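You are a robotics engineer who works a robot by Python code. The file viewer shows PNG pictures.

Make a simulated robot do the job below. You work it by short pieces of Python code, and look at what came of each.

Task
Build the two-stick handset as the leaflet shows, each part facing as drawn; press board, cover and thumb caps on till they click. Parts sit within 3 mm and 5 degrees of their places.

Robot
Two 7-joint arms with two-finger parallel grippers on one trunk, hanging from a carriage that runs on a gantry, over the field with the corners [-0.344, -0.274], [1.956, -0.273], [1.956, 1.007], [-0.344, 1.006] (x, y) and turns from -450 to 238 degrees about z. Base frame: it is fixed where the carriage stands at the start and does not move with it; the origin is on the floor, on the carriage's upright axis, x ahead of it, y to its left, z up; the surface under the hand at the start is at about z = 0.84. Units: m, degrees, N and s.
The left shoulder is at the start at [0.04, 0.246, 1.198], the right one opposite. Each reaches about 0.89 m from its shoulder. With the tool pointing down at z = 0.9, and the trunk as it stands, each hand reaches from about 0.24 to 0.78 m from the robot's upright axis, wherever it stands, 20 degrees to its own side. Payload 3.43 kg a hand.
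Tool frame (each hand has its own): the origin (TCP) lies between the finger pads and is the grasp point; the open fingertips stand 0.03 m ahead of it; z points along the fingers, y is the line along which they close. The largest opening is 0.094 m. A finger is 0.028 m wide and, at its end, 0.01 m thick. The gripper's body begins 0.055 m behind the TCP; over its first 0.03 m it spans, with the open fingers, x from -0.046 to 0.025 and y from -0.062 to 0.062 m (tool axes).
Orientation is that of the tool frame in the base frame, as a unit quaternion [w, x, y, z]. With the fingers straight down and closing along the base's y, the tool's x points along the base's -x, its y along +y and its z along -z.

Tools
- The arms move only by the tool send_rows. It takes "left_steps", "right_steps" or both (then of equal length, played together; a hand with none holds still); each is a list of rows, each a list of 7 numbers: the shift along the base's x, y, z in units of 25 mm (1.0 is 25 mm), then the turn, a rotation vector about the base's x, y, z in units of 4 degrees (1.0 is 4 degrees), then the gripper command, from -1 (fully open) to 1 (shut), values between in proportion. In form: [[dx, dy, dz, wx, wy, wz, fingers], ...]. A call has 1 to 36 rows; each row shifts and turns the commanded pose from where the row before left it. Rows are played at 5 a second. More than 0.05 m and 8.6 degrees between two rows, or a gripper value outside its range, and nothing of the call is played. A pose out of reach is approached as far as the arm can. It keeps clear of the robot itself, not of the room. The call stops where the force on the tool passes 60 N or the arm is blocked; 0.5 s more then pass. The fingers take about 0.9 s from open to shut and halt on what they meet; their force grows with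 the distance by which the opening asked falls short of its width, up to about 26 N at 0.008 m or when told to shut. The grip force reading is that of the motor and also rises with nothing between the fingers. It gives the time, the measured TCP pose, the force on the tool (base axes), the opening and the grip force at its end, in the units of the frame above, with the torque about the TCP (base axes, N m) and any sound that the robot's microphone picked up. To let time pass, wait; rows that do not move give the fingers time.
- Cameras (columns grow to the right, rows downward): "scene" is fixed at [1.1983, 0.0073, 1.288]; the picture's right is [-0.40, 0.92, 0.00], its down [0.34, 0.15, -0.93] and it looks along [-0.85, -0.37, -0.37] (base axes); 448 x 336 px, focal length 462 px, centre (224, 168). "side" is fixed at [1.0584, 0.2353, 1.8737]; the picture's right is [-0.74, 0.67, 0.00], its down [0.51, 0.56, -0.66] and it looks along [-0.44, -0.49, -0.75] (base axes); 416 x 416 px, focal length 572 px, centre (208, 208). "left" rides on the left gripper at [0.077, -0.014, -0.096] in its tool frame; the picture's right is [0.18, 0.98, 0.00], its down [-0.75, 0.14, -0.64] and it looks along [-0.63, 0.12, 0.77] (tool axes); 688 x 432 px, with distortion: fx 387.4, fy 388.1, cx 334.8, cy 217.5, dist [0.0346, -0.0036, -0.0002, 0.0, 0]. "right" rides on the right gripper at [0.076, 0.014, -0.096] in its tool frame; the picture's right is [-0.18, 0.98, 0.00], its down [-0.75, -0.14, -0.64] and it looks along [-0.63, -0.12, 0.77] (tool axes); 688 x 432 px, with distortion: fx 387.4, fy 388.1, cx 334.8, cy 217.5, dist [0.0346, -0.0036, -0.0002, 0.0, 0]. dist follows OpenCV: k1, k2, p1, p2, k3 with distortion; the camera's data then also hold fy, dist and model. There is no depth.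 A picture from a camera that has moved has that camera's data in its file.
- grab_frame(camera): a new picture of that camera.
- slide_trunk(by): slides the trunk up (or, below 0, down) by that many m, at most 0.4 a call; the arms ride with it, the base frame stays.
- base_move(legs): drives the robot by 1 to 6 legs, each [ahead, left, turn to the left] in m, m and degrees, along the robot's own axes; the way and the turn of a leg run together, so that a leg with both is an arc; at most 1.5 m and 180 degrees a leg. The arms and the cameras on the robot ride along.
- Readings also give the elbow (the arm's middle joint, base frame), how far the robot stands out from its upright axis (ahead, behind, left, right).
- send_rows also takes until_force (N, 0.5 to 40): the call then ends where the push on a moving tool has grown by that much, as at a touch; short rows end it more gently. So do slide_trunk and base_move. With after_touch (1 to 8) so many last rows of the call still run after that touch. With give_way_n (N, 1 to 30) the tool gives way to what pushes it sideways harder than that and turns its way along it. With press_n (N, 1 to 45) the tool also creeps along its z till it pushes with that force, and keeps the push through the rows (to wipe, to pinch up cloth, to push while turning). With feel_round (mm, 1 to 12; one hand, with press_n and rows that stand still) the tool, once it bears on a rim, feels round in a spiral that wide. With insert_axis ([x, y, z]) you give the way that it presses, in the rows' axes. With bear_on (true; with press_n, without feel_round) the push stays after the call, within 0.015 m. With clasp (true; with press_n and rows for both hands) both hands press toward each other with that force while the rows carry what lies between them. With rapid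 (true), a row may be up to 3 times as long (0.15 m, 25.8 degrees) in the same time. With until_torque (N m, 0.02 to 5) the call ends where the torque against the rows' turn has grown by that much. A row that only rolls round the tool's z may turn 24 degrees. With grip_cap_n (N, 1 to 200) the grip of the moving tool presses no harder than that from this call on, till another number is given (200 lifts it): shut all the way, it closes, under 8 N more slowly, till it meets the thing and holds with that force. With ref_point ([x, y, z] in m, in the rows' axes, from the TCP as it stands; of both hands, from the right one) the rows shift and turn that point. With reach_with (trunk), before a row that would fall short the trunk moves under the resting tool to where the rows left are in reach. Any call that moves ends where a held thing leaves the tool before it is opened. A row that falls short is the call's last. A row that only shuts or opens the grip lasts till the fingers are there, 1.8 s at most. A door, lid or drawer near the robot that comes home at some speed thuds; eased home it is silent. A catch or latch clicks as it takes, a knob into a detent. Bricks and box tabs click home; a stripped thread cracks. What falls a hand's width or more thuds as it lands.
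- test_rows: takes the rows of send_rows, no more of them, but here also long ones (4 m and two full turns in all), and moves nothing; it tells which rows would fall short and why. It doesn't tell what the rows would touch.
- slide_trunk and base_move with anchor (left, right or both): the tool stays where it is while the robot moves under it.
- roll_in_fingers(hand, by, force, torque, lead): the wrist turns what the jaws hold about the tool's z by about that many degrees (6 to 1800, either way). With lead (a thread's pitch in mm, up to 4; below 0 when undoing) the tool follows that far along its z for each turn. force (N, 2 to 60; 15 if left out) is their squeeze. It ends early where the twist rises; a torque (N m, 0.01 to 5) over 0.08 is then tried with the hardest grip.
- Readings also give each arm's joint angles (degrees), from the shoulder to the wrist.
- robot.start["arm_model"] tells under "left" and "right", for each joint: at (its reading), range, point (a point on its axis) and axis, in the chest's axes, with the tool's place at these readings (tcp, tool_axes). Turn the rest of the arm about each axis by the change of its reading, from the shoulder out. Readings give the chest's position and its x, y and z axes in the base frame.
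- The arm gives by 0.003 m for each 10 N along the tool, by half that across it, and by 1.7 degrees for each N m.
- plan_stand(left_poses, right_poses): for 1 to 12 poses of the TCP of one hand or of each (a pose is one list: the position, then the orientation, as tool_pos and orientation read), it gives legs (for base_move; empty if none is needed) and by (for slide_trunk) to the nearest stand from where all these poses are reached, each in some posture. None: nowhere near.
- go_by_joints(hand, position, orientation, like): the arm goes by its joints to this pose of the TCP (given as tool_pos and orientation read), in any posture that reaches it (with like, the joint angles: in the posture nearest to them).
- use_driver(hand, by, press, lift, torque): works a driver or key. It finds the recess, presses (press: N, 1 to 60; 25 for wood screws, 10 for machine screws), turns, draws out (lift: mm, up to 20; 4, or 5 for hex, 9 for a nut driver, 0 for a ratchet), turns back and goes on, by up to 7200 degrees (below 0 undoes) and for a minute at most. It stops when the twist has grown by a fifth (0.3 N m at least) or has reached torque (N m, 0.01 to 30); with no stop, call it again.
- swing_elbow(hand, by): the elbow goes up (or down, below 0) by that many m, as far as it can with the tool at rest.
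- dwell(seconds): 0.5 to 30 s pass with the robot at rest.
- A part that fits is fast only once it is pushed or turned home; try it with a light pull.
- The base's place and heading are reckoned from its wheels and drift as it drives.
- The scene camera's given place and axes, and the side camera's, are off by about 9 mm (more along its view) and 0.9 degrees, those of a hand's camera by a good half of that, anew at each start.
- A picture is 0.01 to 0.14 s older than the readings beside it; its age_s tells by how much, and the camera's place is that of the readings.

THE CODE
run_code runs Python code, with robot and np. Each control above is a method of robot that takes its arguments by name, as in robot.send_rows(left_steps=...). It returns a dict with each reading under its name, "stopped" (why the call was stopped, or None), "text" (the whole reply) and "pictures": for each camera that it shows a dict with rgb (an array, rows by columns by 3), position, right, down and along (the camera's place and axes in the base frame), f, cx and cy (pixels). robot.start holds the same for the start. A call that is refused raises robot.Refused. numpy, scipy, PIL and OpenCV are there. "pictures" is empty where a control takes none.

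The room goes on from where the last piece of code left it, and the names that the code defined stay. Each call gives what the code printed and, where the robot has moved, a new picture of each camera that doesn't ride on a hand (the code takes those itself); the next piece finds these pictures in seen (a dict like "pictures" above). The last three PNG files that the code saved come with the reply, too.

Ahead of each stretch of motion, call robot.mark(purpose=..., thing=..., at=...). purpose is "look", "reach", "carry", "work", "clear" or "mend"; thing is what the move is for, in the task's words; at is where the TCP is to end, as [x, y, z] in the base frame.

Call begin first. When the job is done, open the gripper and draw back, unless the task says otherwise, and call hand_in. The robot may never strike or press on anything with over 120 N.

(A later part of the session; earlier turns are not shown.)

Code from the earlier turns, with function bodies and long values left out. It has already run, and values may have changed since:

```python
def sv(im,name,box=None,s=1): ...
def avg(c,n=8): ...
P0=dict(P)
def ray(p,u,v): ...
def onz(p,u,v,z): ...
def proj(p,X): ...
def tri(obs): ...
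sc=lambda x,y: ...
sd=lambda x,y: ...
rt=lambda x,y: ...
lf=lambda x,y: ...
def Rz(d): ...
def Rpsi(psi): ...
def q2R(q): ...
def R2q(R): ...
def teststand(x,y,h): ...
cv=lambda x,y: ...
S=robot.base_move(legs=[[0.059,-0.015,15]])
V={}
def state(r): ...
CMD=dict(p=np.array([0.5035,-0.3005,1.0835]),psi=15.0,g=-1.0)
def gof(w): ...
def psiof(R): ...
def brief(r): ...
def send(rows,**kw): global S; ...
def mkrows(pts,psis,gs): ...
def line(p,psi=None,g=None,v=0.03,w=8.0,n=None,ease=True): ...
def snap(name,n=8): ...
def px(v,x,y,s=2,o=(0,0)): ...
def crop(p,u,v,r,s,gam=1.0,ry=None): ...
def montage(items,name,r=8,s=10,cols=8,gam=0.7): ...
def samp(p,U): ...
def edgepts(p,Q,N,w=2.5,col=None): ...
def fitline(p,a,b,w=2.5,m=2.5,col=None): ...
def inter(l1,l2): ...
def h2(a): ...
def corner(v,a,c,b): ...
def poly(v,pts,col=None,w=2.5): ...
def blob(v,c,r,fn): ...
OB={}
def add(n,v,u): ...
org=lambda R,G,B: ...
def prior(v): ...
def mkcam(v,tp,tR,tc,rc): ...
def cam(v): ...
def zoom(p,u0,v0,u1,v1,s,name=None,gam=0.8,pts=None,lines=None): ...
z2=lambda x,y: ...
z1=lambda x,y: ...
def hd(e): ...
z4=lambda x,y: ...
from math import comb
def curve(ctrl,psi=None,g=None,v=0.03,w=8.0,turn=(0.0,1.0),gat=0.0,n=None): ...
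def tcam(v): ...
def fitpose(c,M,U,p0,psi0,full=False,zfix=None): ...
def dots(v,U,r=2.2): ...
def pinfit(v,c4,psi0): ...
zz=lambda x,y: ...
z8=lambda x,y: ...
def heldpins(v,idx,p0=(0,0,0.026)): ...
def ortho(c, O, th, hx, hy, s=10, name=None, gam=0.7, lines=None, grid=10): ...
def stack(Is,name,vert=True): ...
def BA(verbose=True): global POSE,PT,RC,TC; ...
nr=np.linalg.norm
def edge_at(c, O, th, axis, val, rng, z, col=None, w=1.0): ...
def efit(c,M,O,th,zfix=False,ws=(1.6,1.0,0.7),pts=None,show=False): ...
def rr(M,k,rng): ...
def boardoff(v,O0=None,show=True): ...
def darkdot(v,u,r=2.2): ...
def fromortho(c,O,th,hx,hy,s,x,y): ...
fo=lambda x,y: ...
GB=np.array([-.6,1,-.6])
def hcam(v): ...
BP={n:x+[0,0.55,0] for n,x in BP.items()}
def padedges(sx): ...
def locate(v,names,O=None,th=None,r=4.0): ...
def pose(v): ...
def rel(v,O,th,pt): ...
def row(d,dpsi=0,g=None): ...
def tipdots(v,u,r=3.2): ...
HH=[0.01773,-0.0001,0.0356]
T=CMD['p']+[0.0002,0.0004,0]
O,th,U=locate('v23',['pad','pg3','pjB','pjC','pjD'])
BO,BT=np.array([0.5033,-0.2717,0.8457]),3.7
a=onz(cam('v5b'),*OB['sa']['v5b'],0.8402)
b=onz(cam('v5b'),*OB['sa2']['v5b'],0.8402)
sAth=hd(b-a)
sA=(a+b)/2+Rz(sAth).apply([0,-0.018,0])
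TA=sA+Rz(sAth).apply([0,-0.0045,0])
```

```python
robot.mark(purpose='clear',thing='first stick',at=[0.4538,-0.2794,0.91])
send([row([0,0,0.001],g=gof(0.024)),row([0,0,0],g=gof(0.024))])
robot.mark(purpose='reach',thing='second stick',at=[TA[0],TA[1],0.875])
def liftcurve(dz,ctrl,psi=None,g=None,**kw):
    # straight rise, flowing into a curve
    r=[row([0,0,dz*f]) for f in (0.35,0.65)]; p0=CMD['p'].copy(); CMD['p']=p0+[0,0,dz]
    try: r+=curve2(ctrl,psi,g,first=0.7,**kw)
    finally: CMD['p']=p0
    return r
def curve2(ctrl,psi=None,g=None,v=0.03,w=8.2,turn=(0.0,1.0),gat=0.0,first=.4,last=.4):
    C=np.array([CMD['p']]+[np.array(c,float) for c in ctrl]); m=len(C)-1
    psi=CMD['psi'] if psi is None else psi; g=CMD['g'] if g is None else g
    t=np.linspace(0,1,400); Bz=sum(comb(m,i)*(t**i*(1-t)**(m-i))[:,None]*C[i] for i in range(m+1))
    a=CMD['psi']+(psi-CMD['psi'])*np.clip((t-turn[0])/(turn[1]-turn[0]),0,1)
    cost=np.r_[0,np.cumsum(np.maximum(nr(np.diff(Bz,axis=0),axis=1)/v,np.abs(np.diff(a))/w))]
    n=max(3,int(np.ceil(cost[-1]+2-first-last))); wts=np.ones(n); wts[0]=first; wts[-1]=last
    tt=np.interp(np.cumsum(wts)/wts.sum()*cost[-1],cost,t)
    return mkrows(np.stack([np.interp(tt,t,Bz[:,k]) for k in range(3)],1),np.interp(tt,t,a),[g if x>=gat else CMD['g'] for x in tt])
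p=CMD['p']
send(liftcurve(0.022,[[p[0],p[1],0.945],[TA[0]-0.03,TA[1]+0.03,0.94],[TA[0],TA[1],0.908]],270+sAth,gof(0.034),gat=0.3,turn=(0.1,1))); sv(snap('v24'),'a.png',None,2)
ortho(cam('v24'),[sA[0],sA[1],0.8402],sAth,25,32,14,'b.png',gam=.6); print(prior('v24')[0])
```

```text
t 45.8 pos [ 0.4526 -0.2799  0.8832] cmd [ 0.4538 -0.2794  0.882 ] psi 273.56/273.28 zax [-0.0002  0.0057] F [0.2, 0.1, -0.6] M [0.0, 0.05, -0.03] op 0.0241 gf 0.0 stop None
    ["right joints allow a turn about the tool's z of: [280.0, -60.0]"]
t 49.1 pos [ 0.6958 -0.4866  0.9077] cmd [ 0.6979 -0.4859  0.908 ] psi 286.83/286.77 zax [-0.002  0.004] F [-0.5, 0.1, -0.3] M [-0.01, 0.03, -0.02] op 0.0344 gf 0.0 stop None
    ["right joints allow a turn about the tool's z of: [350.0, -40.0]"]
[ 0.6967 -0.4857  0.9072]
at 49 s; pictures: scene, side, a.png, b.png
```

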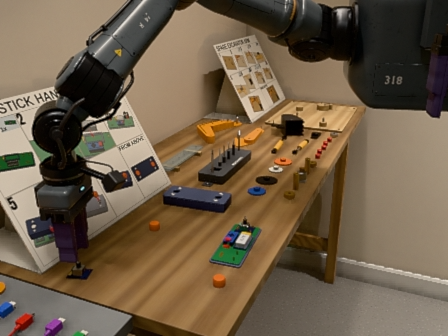

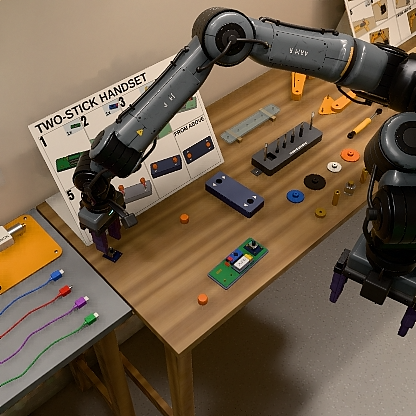

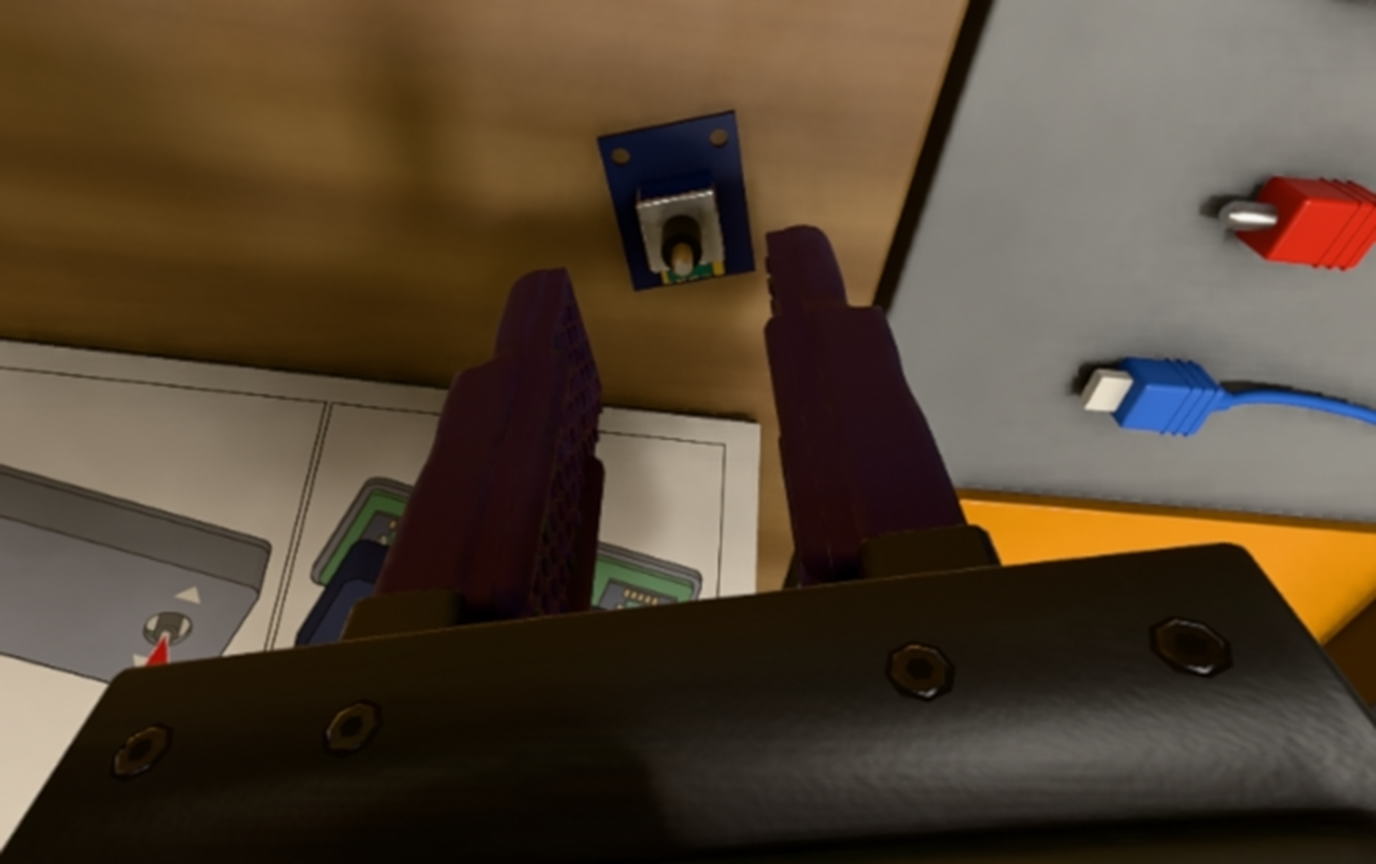

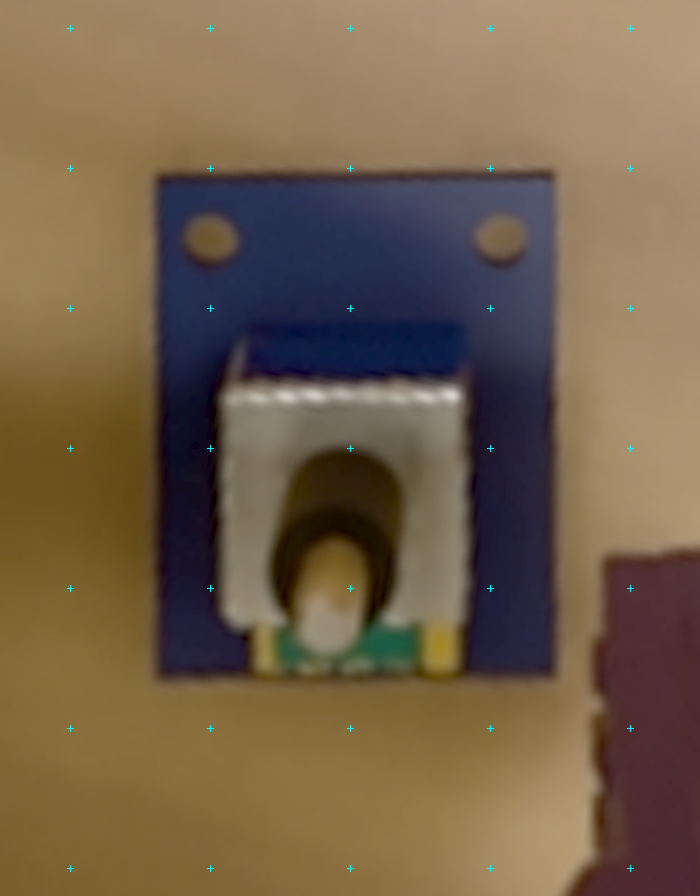

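```python
T=sA+Rz(sAth).apply([0.0004,-0.0038,0]); T[2]=0.875
send(line(T,270+sAth+0.1,v=0.014)); snap('v25')
ortho(hcam('v25'),[0,0,-0.0353],180,25,32,12,'b.png',gam=.5)
```

```text
t 50.1 pos [ 0.6977 -0.4863  0.8757] cmd [ 0.698  -0.4851  0.875 ] psi 286.67/286.87 zax [-0.0032  0.0024] F [0.2, 0.4, 0.3] M [-0.03, 0.01, 0.01] op 0.0344 gf 0.2 stop None
    ["right joints allow a turn about the tool's z of: [340.0, -40.0]"]
at 50 s; pictures: scene, side, b.png
```

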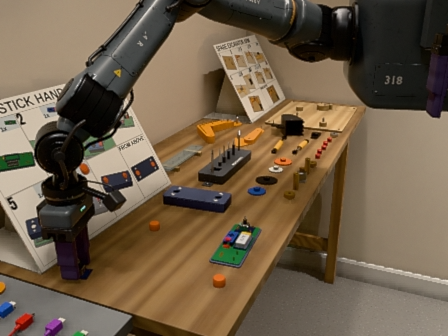

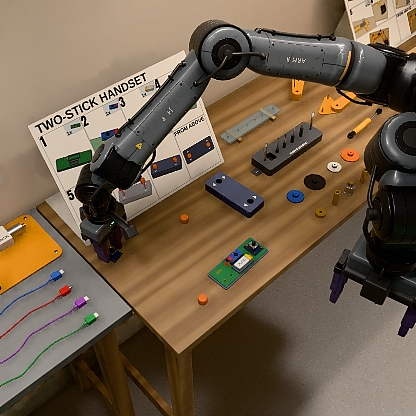

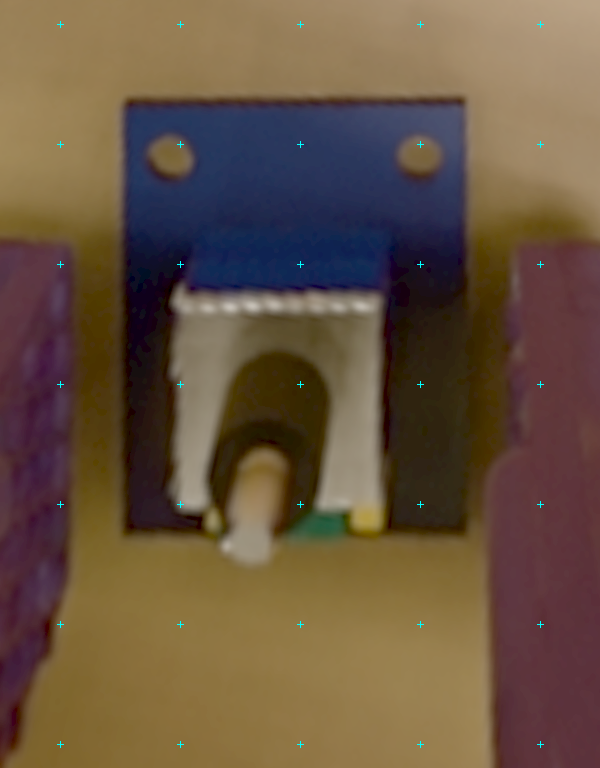

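```python
send([row([0,0,0],g=1)]); assert 0.013<S['right_opening']<0.019
T=BO+Rz(BT).apply([0.050,-0.0048,0]); T[2]=0.906
robot.mark(purpose='carry',thing='second stick',at=[T[0],T[1],0.883])
p=CMD['p']
send(curve2([[p[0],p[1],0.945],[T[0]+0.01,T[1]-0.015,0.945],T],BT+270-0.1,turn=(0.1,0.9))); sv(snap('v26'),'a.png',None,2)
stack([ortho(hcam('v26'),[0,0,-0.0363],180,22,30,14,gam=.5),ortho(cam('v26'),BO+Rz(BT).apply([0.05,0.01,0.0067]),BT,25,30,14)],'b.png',False)
```

```text
t 51.7 pos [ 0.6979 -0.4863  0.8759] cmd [ 0.698  -0.4851  0.875 ] psi 286.67/286.87 zax [-0.0032  0.0024] F [-0.6, 0.5, 0.3] M [0.0, -0.02, 0.05] op 0.0153 gf 14.9 stop None
    ['left_mean force: [0.02, 0.21, -0.16]', 'right_mean force: [0.08, -0.07, -0.16]', "right joints allow a turn about the tool's z of: [340.0, -40.0]"]
t 54.5 pos [ 0.5533 -0.2726  0.906 ] cmd [ 0.5535 -0.2733  0.906 ] psi 273.81/273.60 zax [-0.0027 -0.0029] F [-0.2, -0.2, 0.7] M [0.03, -0.01, 0.0] op 0.0153 gf 15.4 stop None
    ["right joints allow a turn about the tool's z of: [290.0, -60.0]"]
at 55 s; pictures: scene, side, a.png, b.png
```

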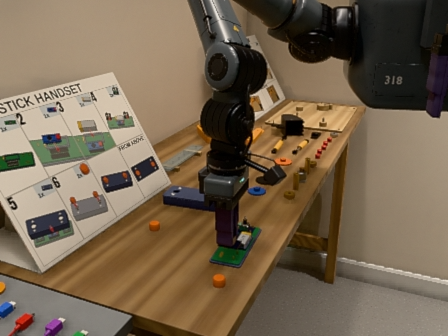

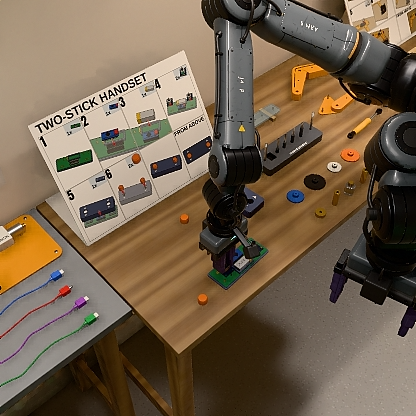

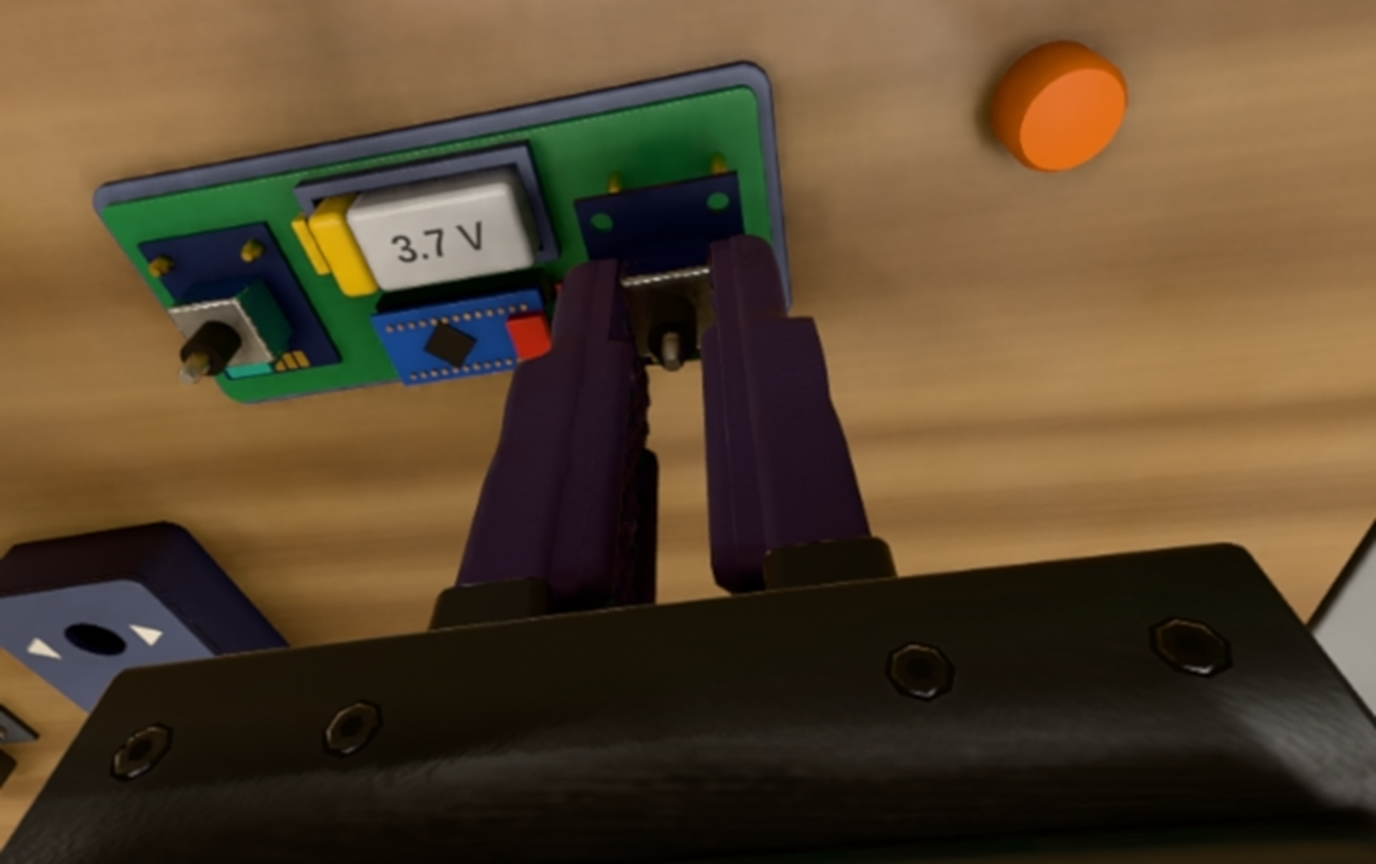

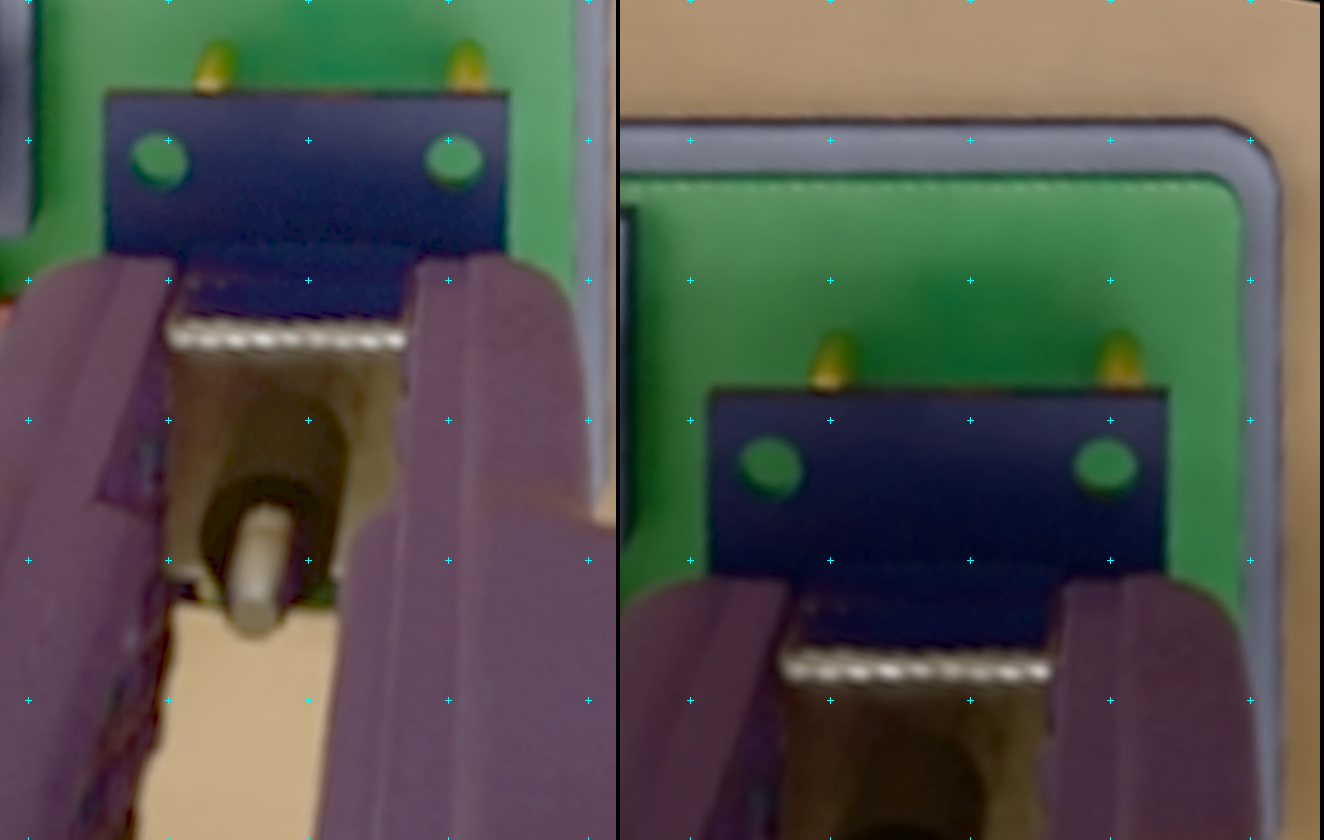

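```python
HH=[0.0187,0.0,0.0363]
EM={'p+':('y',26,(-60,62),0,(0,-1,0)),'px+':('x',69.5,(12,22),0,-GB),'px-':('x',-69.5,(8,22),0,GB),'p-':('y',-26,(-62,-35),0,GB)}
def loc2(v,O,th,names=('pjB','pjC'),EMx=None,show=True):
    c=cam(v); EMx=EM if EMx is None else EMx
    O,th=efit(c,EMx,O,th,ws=(2.2,1.0))
    pts=[(BP[n],dots(v,proj(c,O+Rz(th).apply(BP[n]*1e-3)))[0]) for n in names]
    O,th=efit(c,EMx,O,th,ws=(0.7,),pts=pts,show=show); print('base',O,th,[(proj(c,O+Rz(th).apply(L*1e-3))[0]-u).round(2) for L,u in pts]); return O,th
O,th=loc2('v26',BO+[0,-0.001,0],BT); L=rel('v26',O,th,HH)
zoom(V['v26'],270,60,400,140,10,'a.png',gam=.5,pts=proj(cam('v26'),O+Rz(th).apply(np.array([BP['pg3'],BP['pg4']])*1e-3)))
```

```text
p+ 0.00(0.03,305)  px+ -0.02(0.05,25)  px- 0.04(0.06,35)  p- -0.03(0.08,67)  
base [ 0.5037 -0.2728  0.8452] 3.7212969499066437 [array([-0.01, -0.44]), array([ 0.31, -0.2 ])]
point in base mm [49.3628 15.6353 24.8463] dpsi 0.13 tilt [-0.0015 -0.0022] tcp [ 0.5532 -0.2726  0.9064]
at 55 s; pictures: a.png
```

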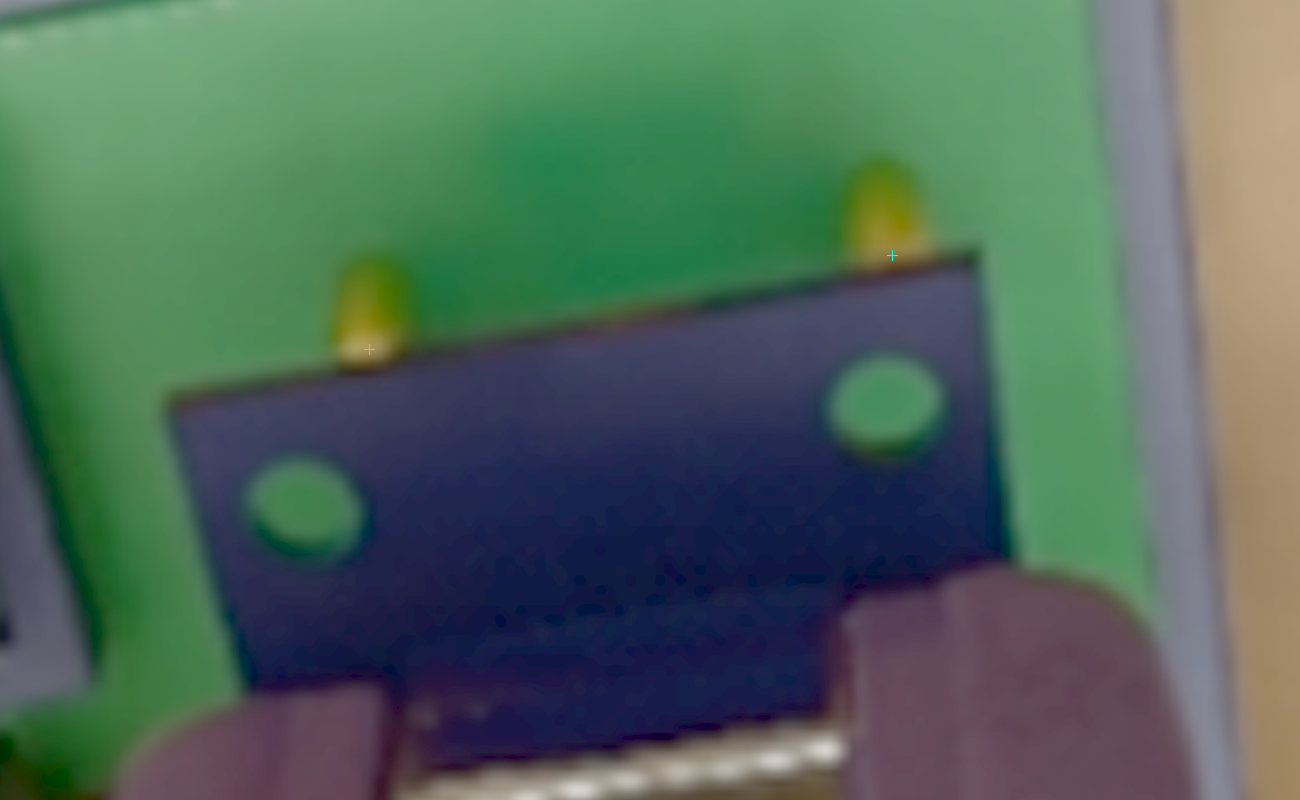

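```python
BO,BT=O.copy(),th
d=Rz(th).apply((np.array([50,13.55,10.0])-L)*1e-3)
send(line(CMD['p']+d,v=0.008)); snap('v27')
O,th=loc2('v27',BO,BT); L=rel('v27',O,th,HH)
zoom(V['v27'],270,60,400,140,10,'a.png',gam=.5,pts=proj(cam('v27'),O+Rz(th).apply(np.array([BP['pg3'],BP['pg4']])*1e-3)))
```

```text
t 55.4 pos [ 0.5539 -0.2739  0.8908] cmd [ 0.5543 -0.2753  0.8912] psi 273.81/273.60 zax [-0.0027 -0.0029] F [-0.4, 0.1, 0.0] M [0.03, 0.05, 0.02] op 0.0153 gf 15.3 stop None
    ["right joints allow a turn about the tool's z of: [290.0, -60.0]"]
p+ 0.00(0.04,126)  px+ 0.00(0.03,25)  px- 0.03(0.07,35)  
base [ 0.5041 -0.2737  0.8439] 3.7135157712308535 [array([ 2.35, -0.68]), array([0.32, 0.6 ])]
point in base mm [50.215  15.4346 10.5753] dpsi 0.17 tilt [-0.0018 -0.002 ] tcp [ 0.5545 -0.2736  0.8908]
at 55 s; pictures: scene, side, a.png
```

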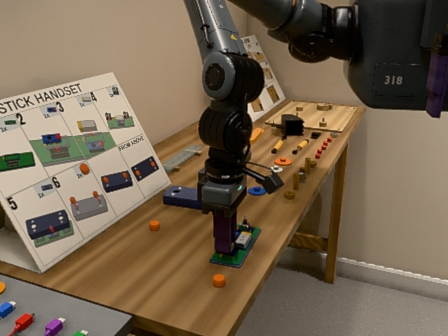

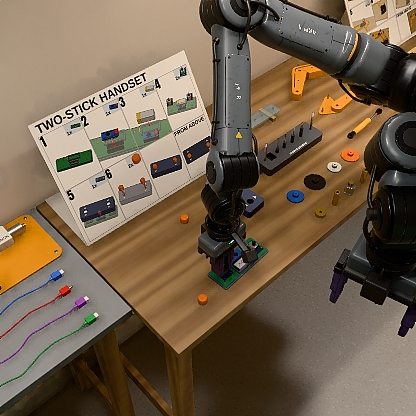

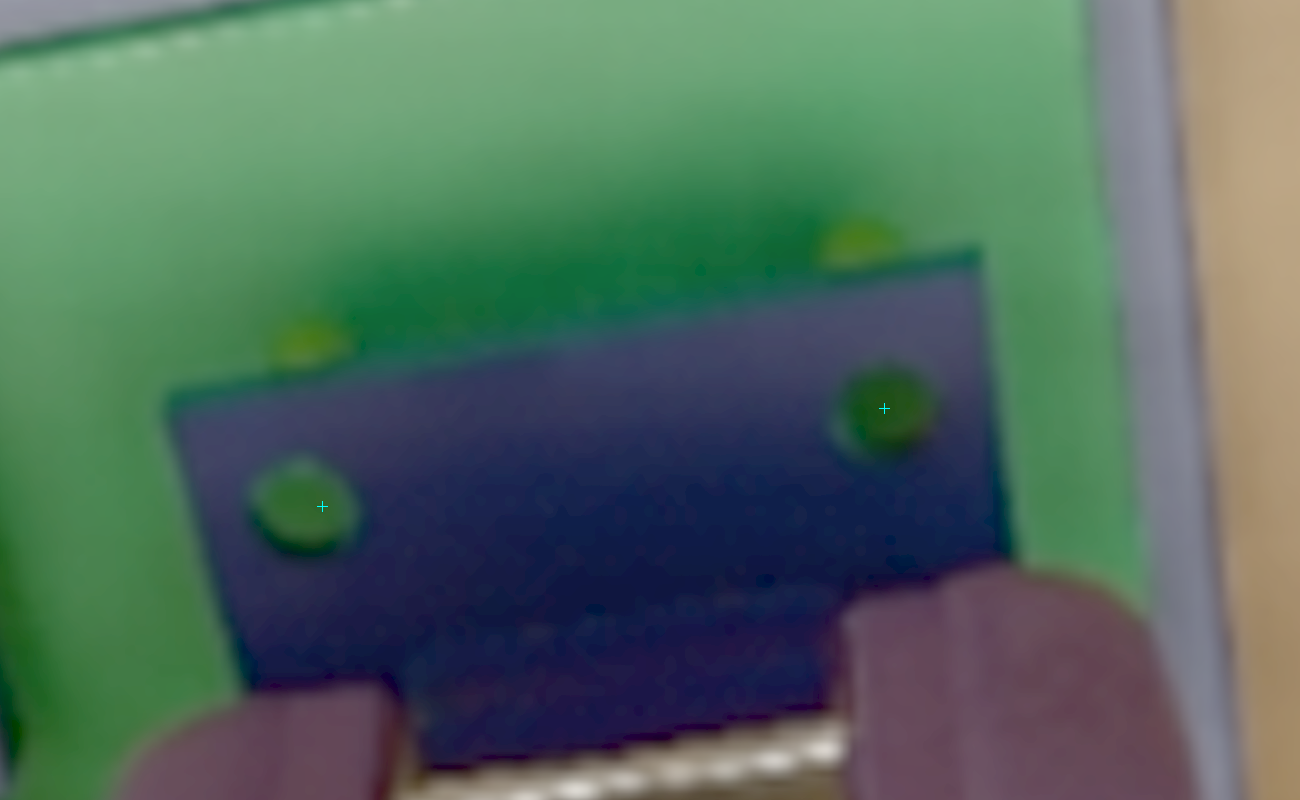

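```python
O,th=loc2('v27',BO+[0.0005,0.0015,0],BT); L=rel('v27',O,th,HH)
Pp=np.array([BP['pg3'],BP['pg4'],BP['pg3']+[0,1.6,-6.7],BP['pg4']+[0,1.6,-6.7]])
zoom(V['v27'],270,60,400,140,10,'a.png',gam=.5,pts=proj(cam('v27'),O+Rz(th).apply(Pp*1e-3)))
def rect(hx,hy,cx=0,cy=0): return [(cx-hx,cy-hy),(cx+hx,cy-hy),(cx+hx,cy+hy),(cx-hx,cy+hy),(cx-hx,cy-hy)]
ortho(cam('v27'),O,th,80,38,9,'b.png',lines=[rect(69.5,26)])
```

```text
p+ 0.00(0.03,305)  px+ -0.03(0.05,25)  px- 0.06(0.07,35)  p- -0.04(0.08,67)  
base [ 0.5039 -0.2707  0.844 ] 3.7530691413330066 [array([ 0.23, -0.48]), array([ 0.39, -0.16])]
point in base mm [50.1662 12.3869 10.4802] dpsi 0.13 tilt [-0.0018 -0.002 ] tcp [ 0.5545 -0.2736  0.8908]
at 55 s; pictures: a.png, b.png
```

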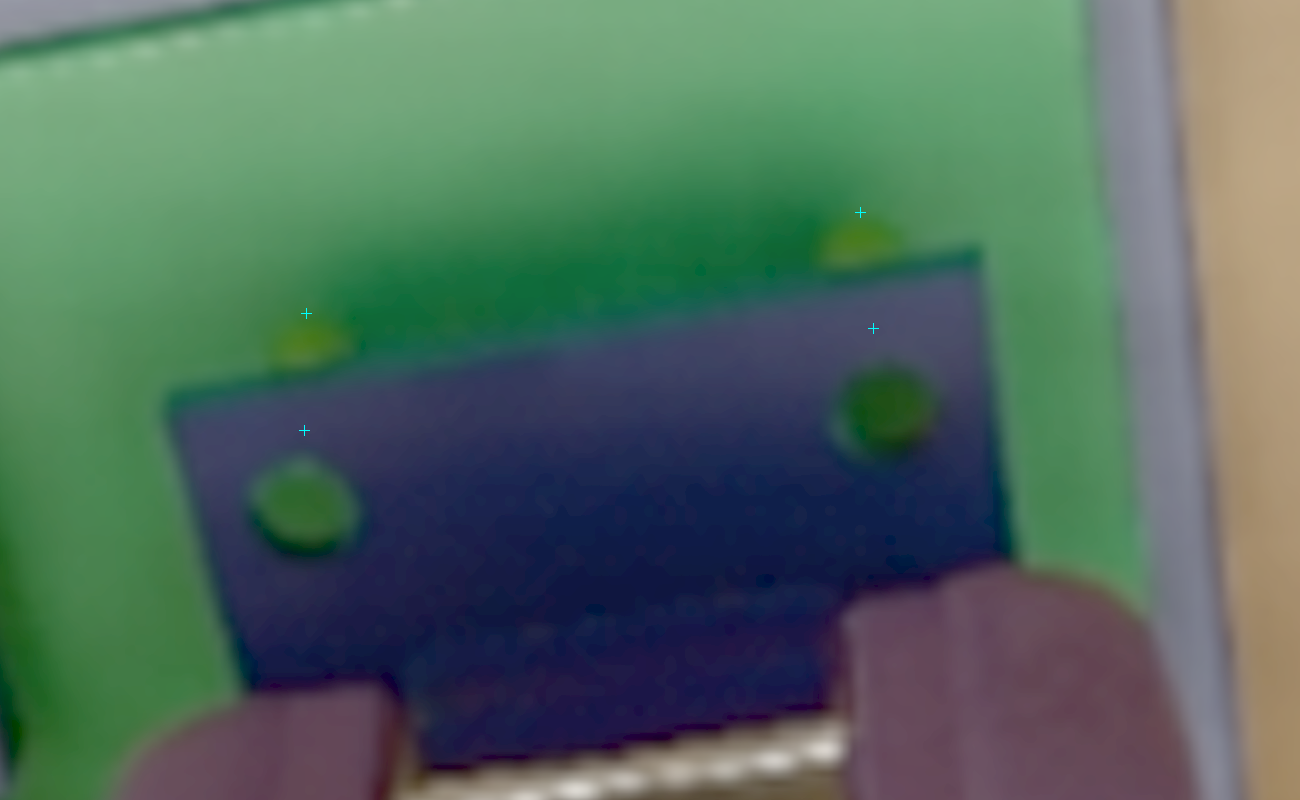

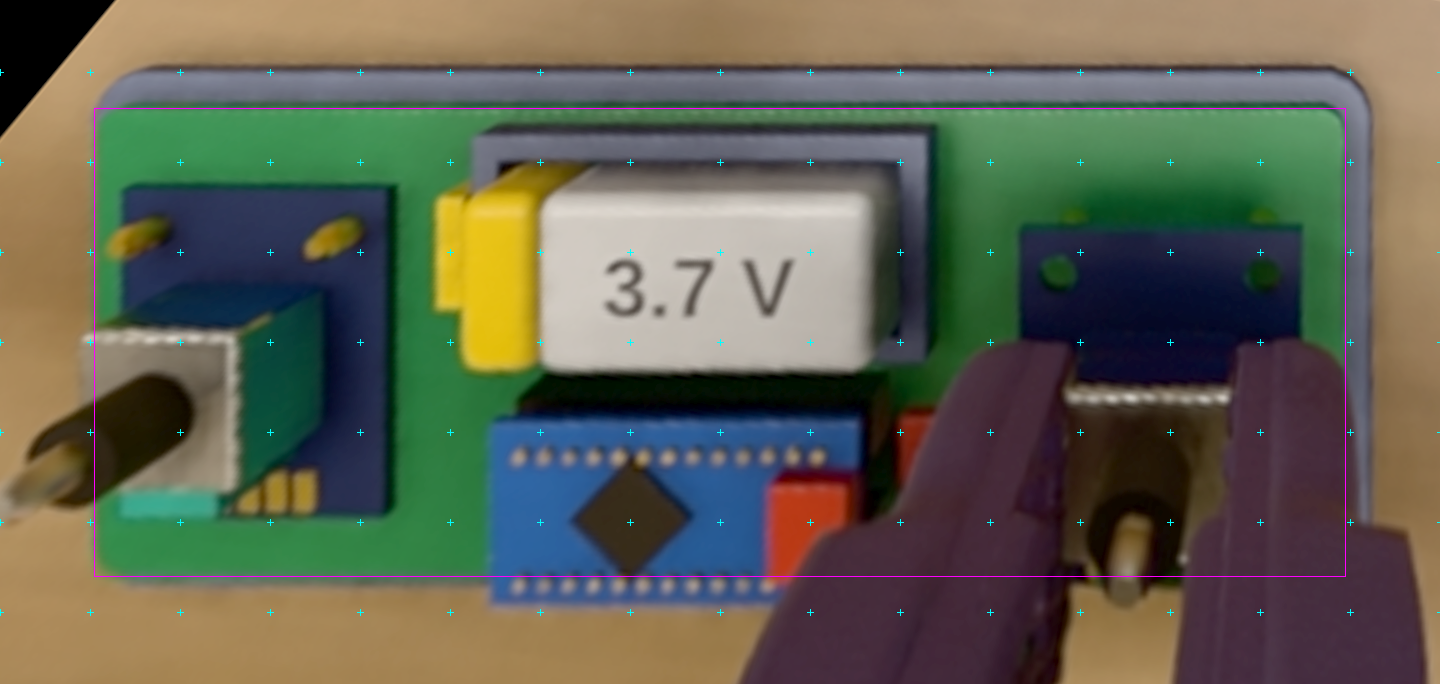

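```python
send([row(Rz(th).apply([-0.0001,0.001,-0.0018]))]); snap('v28')
def loc3(v,O,th,**kw):
    best=None
    for dy in (0,0.0015,-0.0015):
        O2,th2=efit(cam(v),kw.get('EMx',EM),O+[0,dy,0],th,ws=(2.2,1.0))
        sc_=sum((lambda r:(r[2]*(np.abs(r[1]-e[1])<.2)).sum())(edge_at(cam(v),O2,th2,*e,w=.7)) for e in kw.get('EMx',EM).values())
        if best is None or sc_>best[0]: best=(sc_,O2,th2)
    return loc2(v,best[1],best[2],**kw)
BO=np.array([0.5037,-0.2717,0.8453])
O,th=loc3('v28',BO,BT); L=rel('v28',O,th,HH)
zoom(V['v28'],270,60,400,140,10,'a.png',gam=.5,pts=proj(cam('v28'),O+Rz(th).apply(Pp*1e-3)))
```

```text
t 56.0 pos [ 0.5539 -0.2745  0.8896] cmd [ 0.5541 -0.2743  0.8894] psi 273.81/273.60 zax [-0.0027 -0.0029] F [0.5, -0.1, -0.3] M [0.03, -0.05, -0.02] op 0.0153 gf 15.2 stop None
    ["right joints allow a turn about the tool's z of: [290.0, -60.0]"]
p+ 0.00(0.03,305)  px+ -0.04(0.04,25)  px- 0.06(0.05,35)  p- -0.04(0.09,67)  
base [ 0.5041 -0.2714  0.8449] 3.660964019761587 [array([ 0.23, -0.57]), array([ 0.37, -0.31])]
point in base mm [49.5819 12.5183  8.3464] dpsi 0.12 tilt [-0.0015 -0.0019] tcp [ 0.554  -0.2744  0.8896]
at 56 s; pictures: scene, side, a.png
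```

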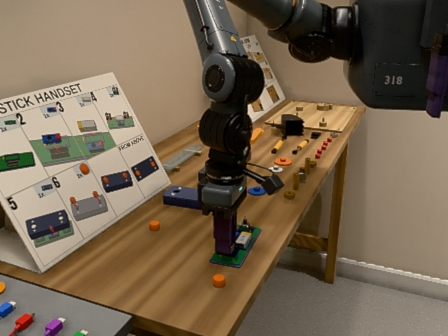

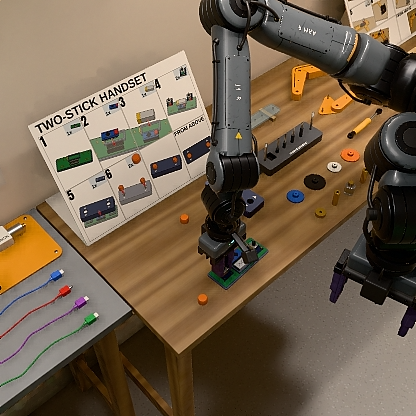

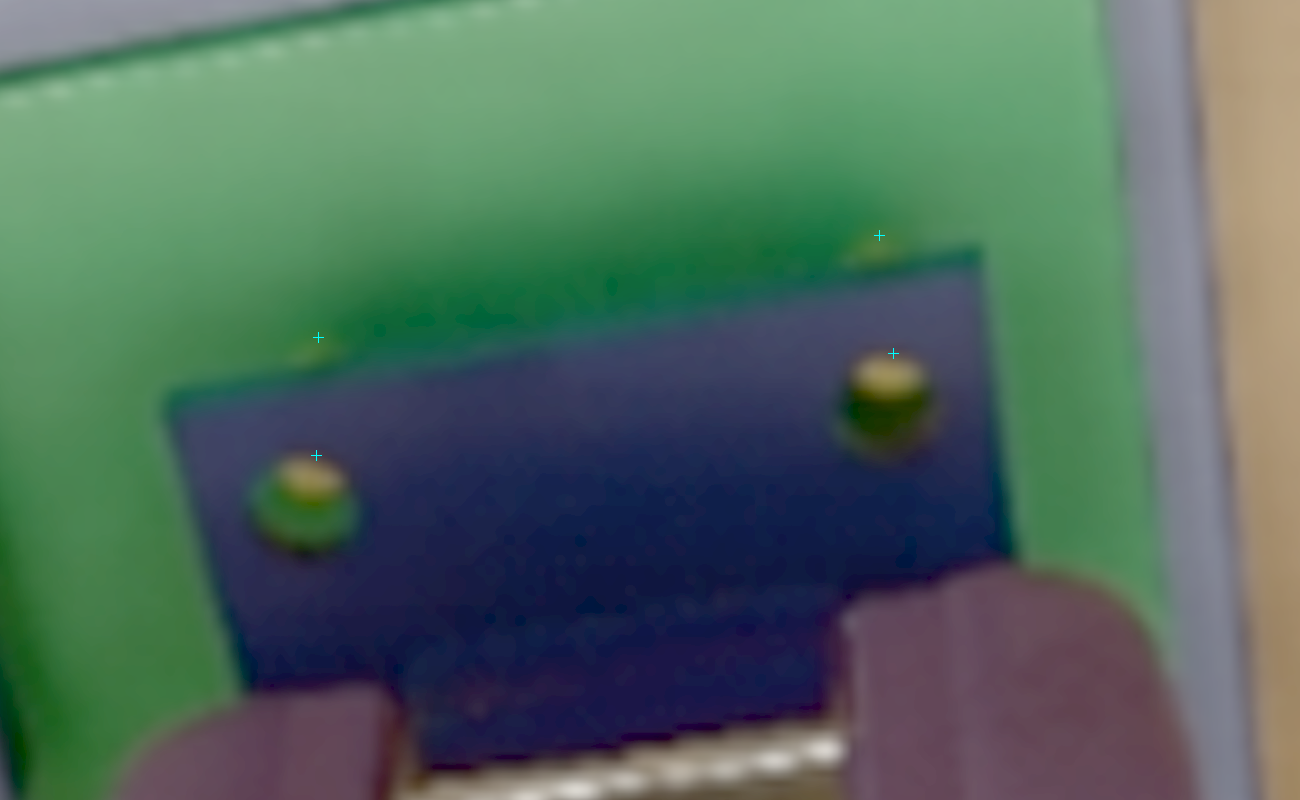

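```python
send([row(Rz(th).apply([0.0003,0.0007,-0.0003]))]+[row([0,0,-0.0015])]*8,until_force=3); snap('v29')
O,th=loc3('v29',BO,BT); L=rel('v29',O,th,HH)
zoom(V['v29'],260,60,420,200,7,'a.png',gam=.5)
```

```text
t 58.3 pos [ 0.5544 -0.2724  0.8826] cmd [ 0.5544 -0.2736  0.8771] psi 273.81/273.60 zax [-0.0027 -0.0029] F [0.1, 0.0, 0.5] M [0.01, -0.05, 0.0] op 0.0153 gf 15.6 stop stopped in row 9 (right hand): the force on the tool changed by as much as was asked; the commanded pose now lies on the row's line, as far along as the tool got
    ["right joints allow a turn about the tool's z of: [290.0, -60.0]", "stopped in row 9 (right hand): the force on the tool changed by as much as was asked; the commanded pose now lies on the row's line, as far along as the tool got"]
p+ 0.02(0.03,305)  px+ -0.05(0.06,25)  px- 0.09(0.09,35)  p- -0.09(0.10,67)  
base [ 0.5042 -0.2709  0.8454] 3.900787153957437 [array([ 0.17, -0.46]), array([ 0.46, -0.12])]
point in base mm [49.868  13.0696  0.4159] dpsi -0.02 tilt [-0.0015 -0.0023] tcp [ 0.5544 -0.273   0.8822]
at 58 s; pictures: scene, side, a.png
```

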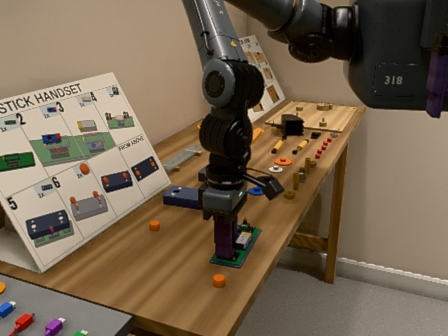

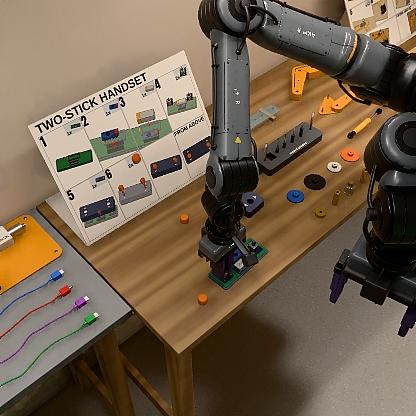

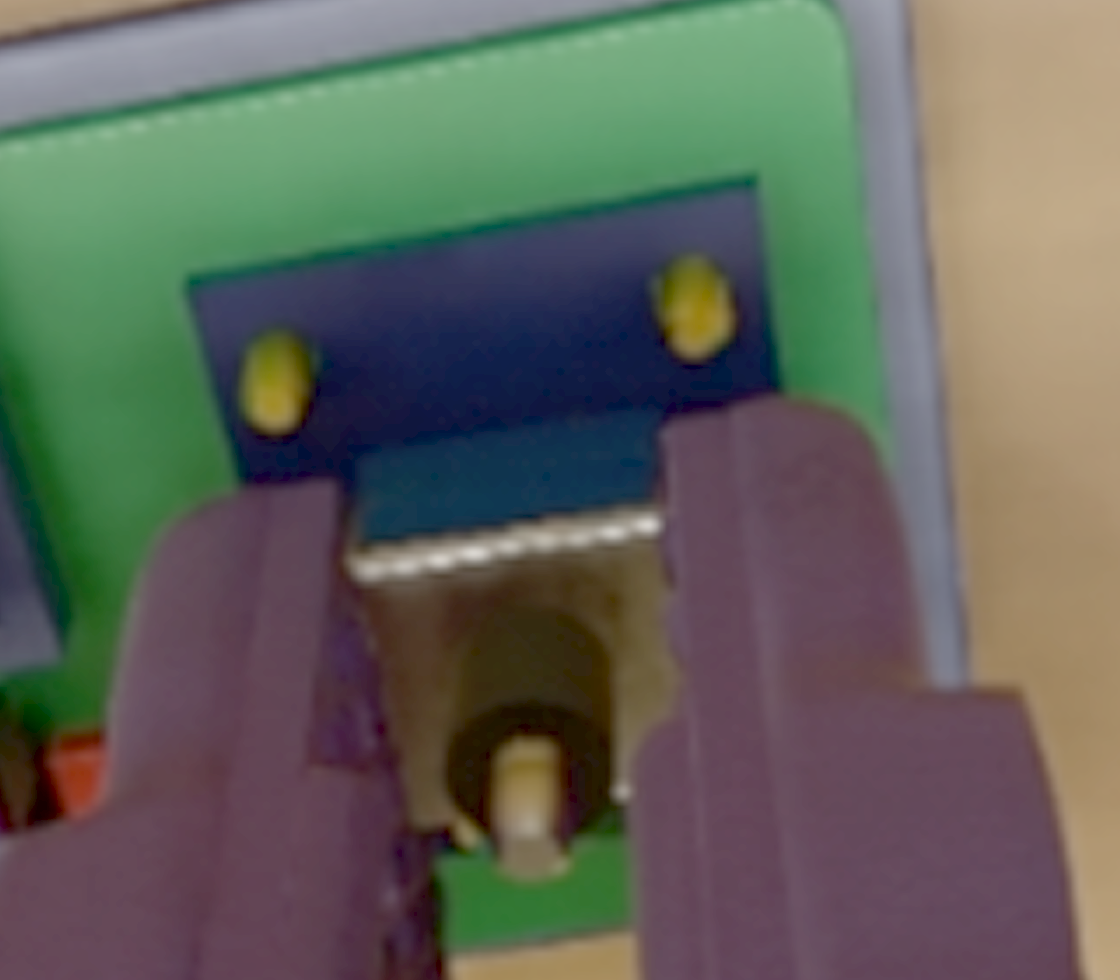

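```python
BO,BT=np.array([0.5039,-0.2714,0.8455]),3.85
wh=lambda R,G,B:(R-120)/40
t1=tri([(cam('v8'),*blob('v8',(991,535),11,wh)),(cam('v26'),*blob('v26',(147,635),11,wh)),(cam('start'),*blob('start',(2*(200+629/3.5),2*197/3.5),9,lambda R,G,B:(R-150)/40))])
t2=tri([(cam('v21'),*blob('v21',(357,613),11,wh)),(cam('v26'),*blob('v26',(42,649),11,wh)),(cam('start'),*blob('start',(2*(200+597/3.5),2*30/3.5),9,lambda R,G,B:(R-150)/40))])
t3=tri([(cam('v8'),*blob('v8',(1340,490),12,wh)),(cam('start'),*blob('start',(2*(200+217/3.5),2*315/3.5),9,lambda R,G,B:(R-150)/40))])
t4=tri([(cam('v8'),*blob('v8',(1305,566),12,wh)),(cam('start'),*blob('start',(2*(200+154/3.5),2*168/3.5),9,lambda R,G,B:(R-150)/40))])
for t in (t1,t2,t3,t4): print(t)
cC=(t1[0]+t2[0]+t3[0]+t4[0])/4; cth=hd(t1[0]+t2[0]-t3[0]-t4[0]); print(cC,cth,nr(t1[0]+t2[0]-t3[0]-t4[0])/2,nr(t1[0]-t2[0]))
print('small part',onz(*sd(1000,72),0.84),'stand',onz(*sd(1080,95),0.84))
CMD['p'][2]=0.8822
print(robot.test_rows(right_steps=[list(map(float,r)) for r in mkrows([CMD['p']+[0,0,.05],[cC[0],cC[1],0.92],[cC[0],cC[1],0.878],[cC[0],cC[1],0.94],[0.44,-0.345,0.96],[0.508,-0.271,0.94],[0.508,-0.271,0.88]],[273,275,275,275,230,184,184],[0]*7)])['text'])
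```

```text
(array([ 0.3836, -0.3708,  0.8624]), [0.0001, 0.0002, 0.0001])
(array([ 0.3489, -0.3739,  0.8621]), [0.0003, 0.0003, 0.0001])
(array([ 0.3923, -0.4704,  0.8622]), [0.0001, 0.0001])
(array([ 0.3576, -0.4735,  0.8622]), [0.0, 0.0])
[ 0.3706 -0.4222  0.8622] 95.00326683564157 0.09997309748047123 0.03483810113066751
small part [ 0.2719 -0.4434  0.84  ] stand [ 0.2567 -0.411   0.84  ]
every row is in reach
at 58 s; pictures: scene, side
```

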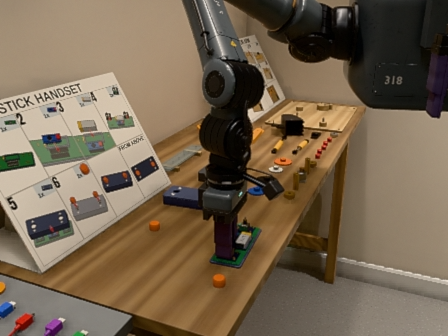

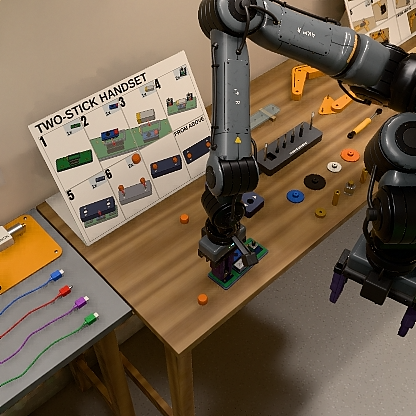

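```python
robot.mark(purpose='clear',thing='second stick',at=[0.5544,-0.2736,0.91])
send([row([0,0,0],g=gof(0.024))]); snap('v30')
TCv=cC+Rz(cth).apply([0.004,0,0])
robot.mark(purpose='reach',thing='cover',at=[TCv[0],TCv[1],0.880])
p=CMD['p']
send(liftcurve(0.022,[[p[0],p[1],0.945],[TCv[0]+0.02,TCv[1]+0.02,0.94],[TCv[0],TCv[1],0.905]],180+cth,gof(0.076),gat=0.25,turn=(0.1,1))); sv(snap('v31'),'a.png',None,2)
ortho(cam('v31'),cC,cth,80,40,9,'b.png',gam=.6); print(prior('v31')[0]); zoom(avg('scene'),190,200,280,280,10,'c.png')
```

```text
t 59.2 pos [ 0.5544 -0.2724  0.8826] cmd [ 0.5544 -0.2736  0.8822] psi 273.81/273.60 zax [-0.0027 -0.0029] F [-0.2, 1.3, 0.4] M [-0.02, -0.01, 0.02] op 0.0241 gf 0.0 stop None
    ['left_mean force: [0.39, -0.07, 0.02]', 'right_mean force: [-0.26, 0.11, 0.04]', "right joints allow a turn about the tool's z of: [290.0, -60.0]"]
t 62.0 pos [ 0.369  -0.4174  0.9027] cmd [ 0.3702 -0.4182  0.905 ] psi 274.78/275.00 zax [0. 0.] F [0.3, -0.4, -0.5] M [0.01, 0.04, 0.01] op 0.0764 gf 0.1 stop None
    ["right joints allow a turn about the tool's z of: [310.0, -30.0]"]
[ 0.3695 -0.4177  0.9021]
at 62 s; pictures: scene, side, a.png, b.png, c.png
```

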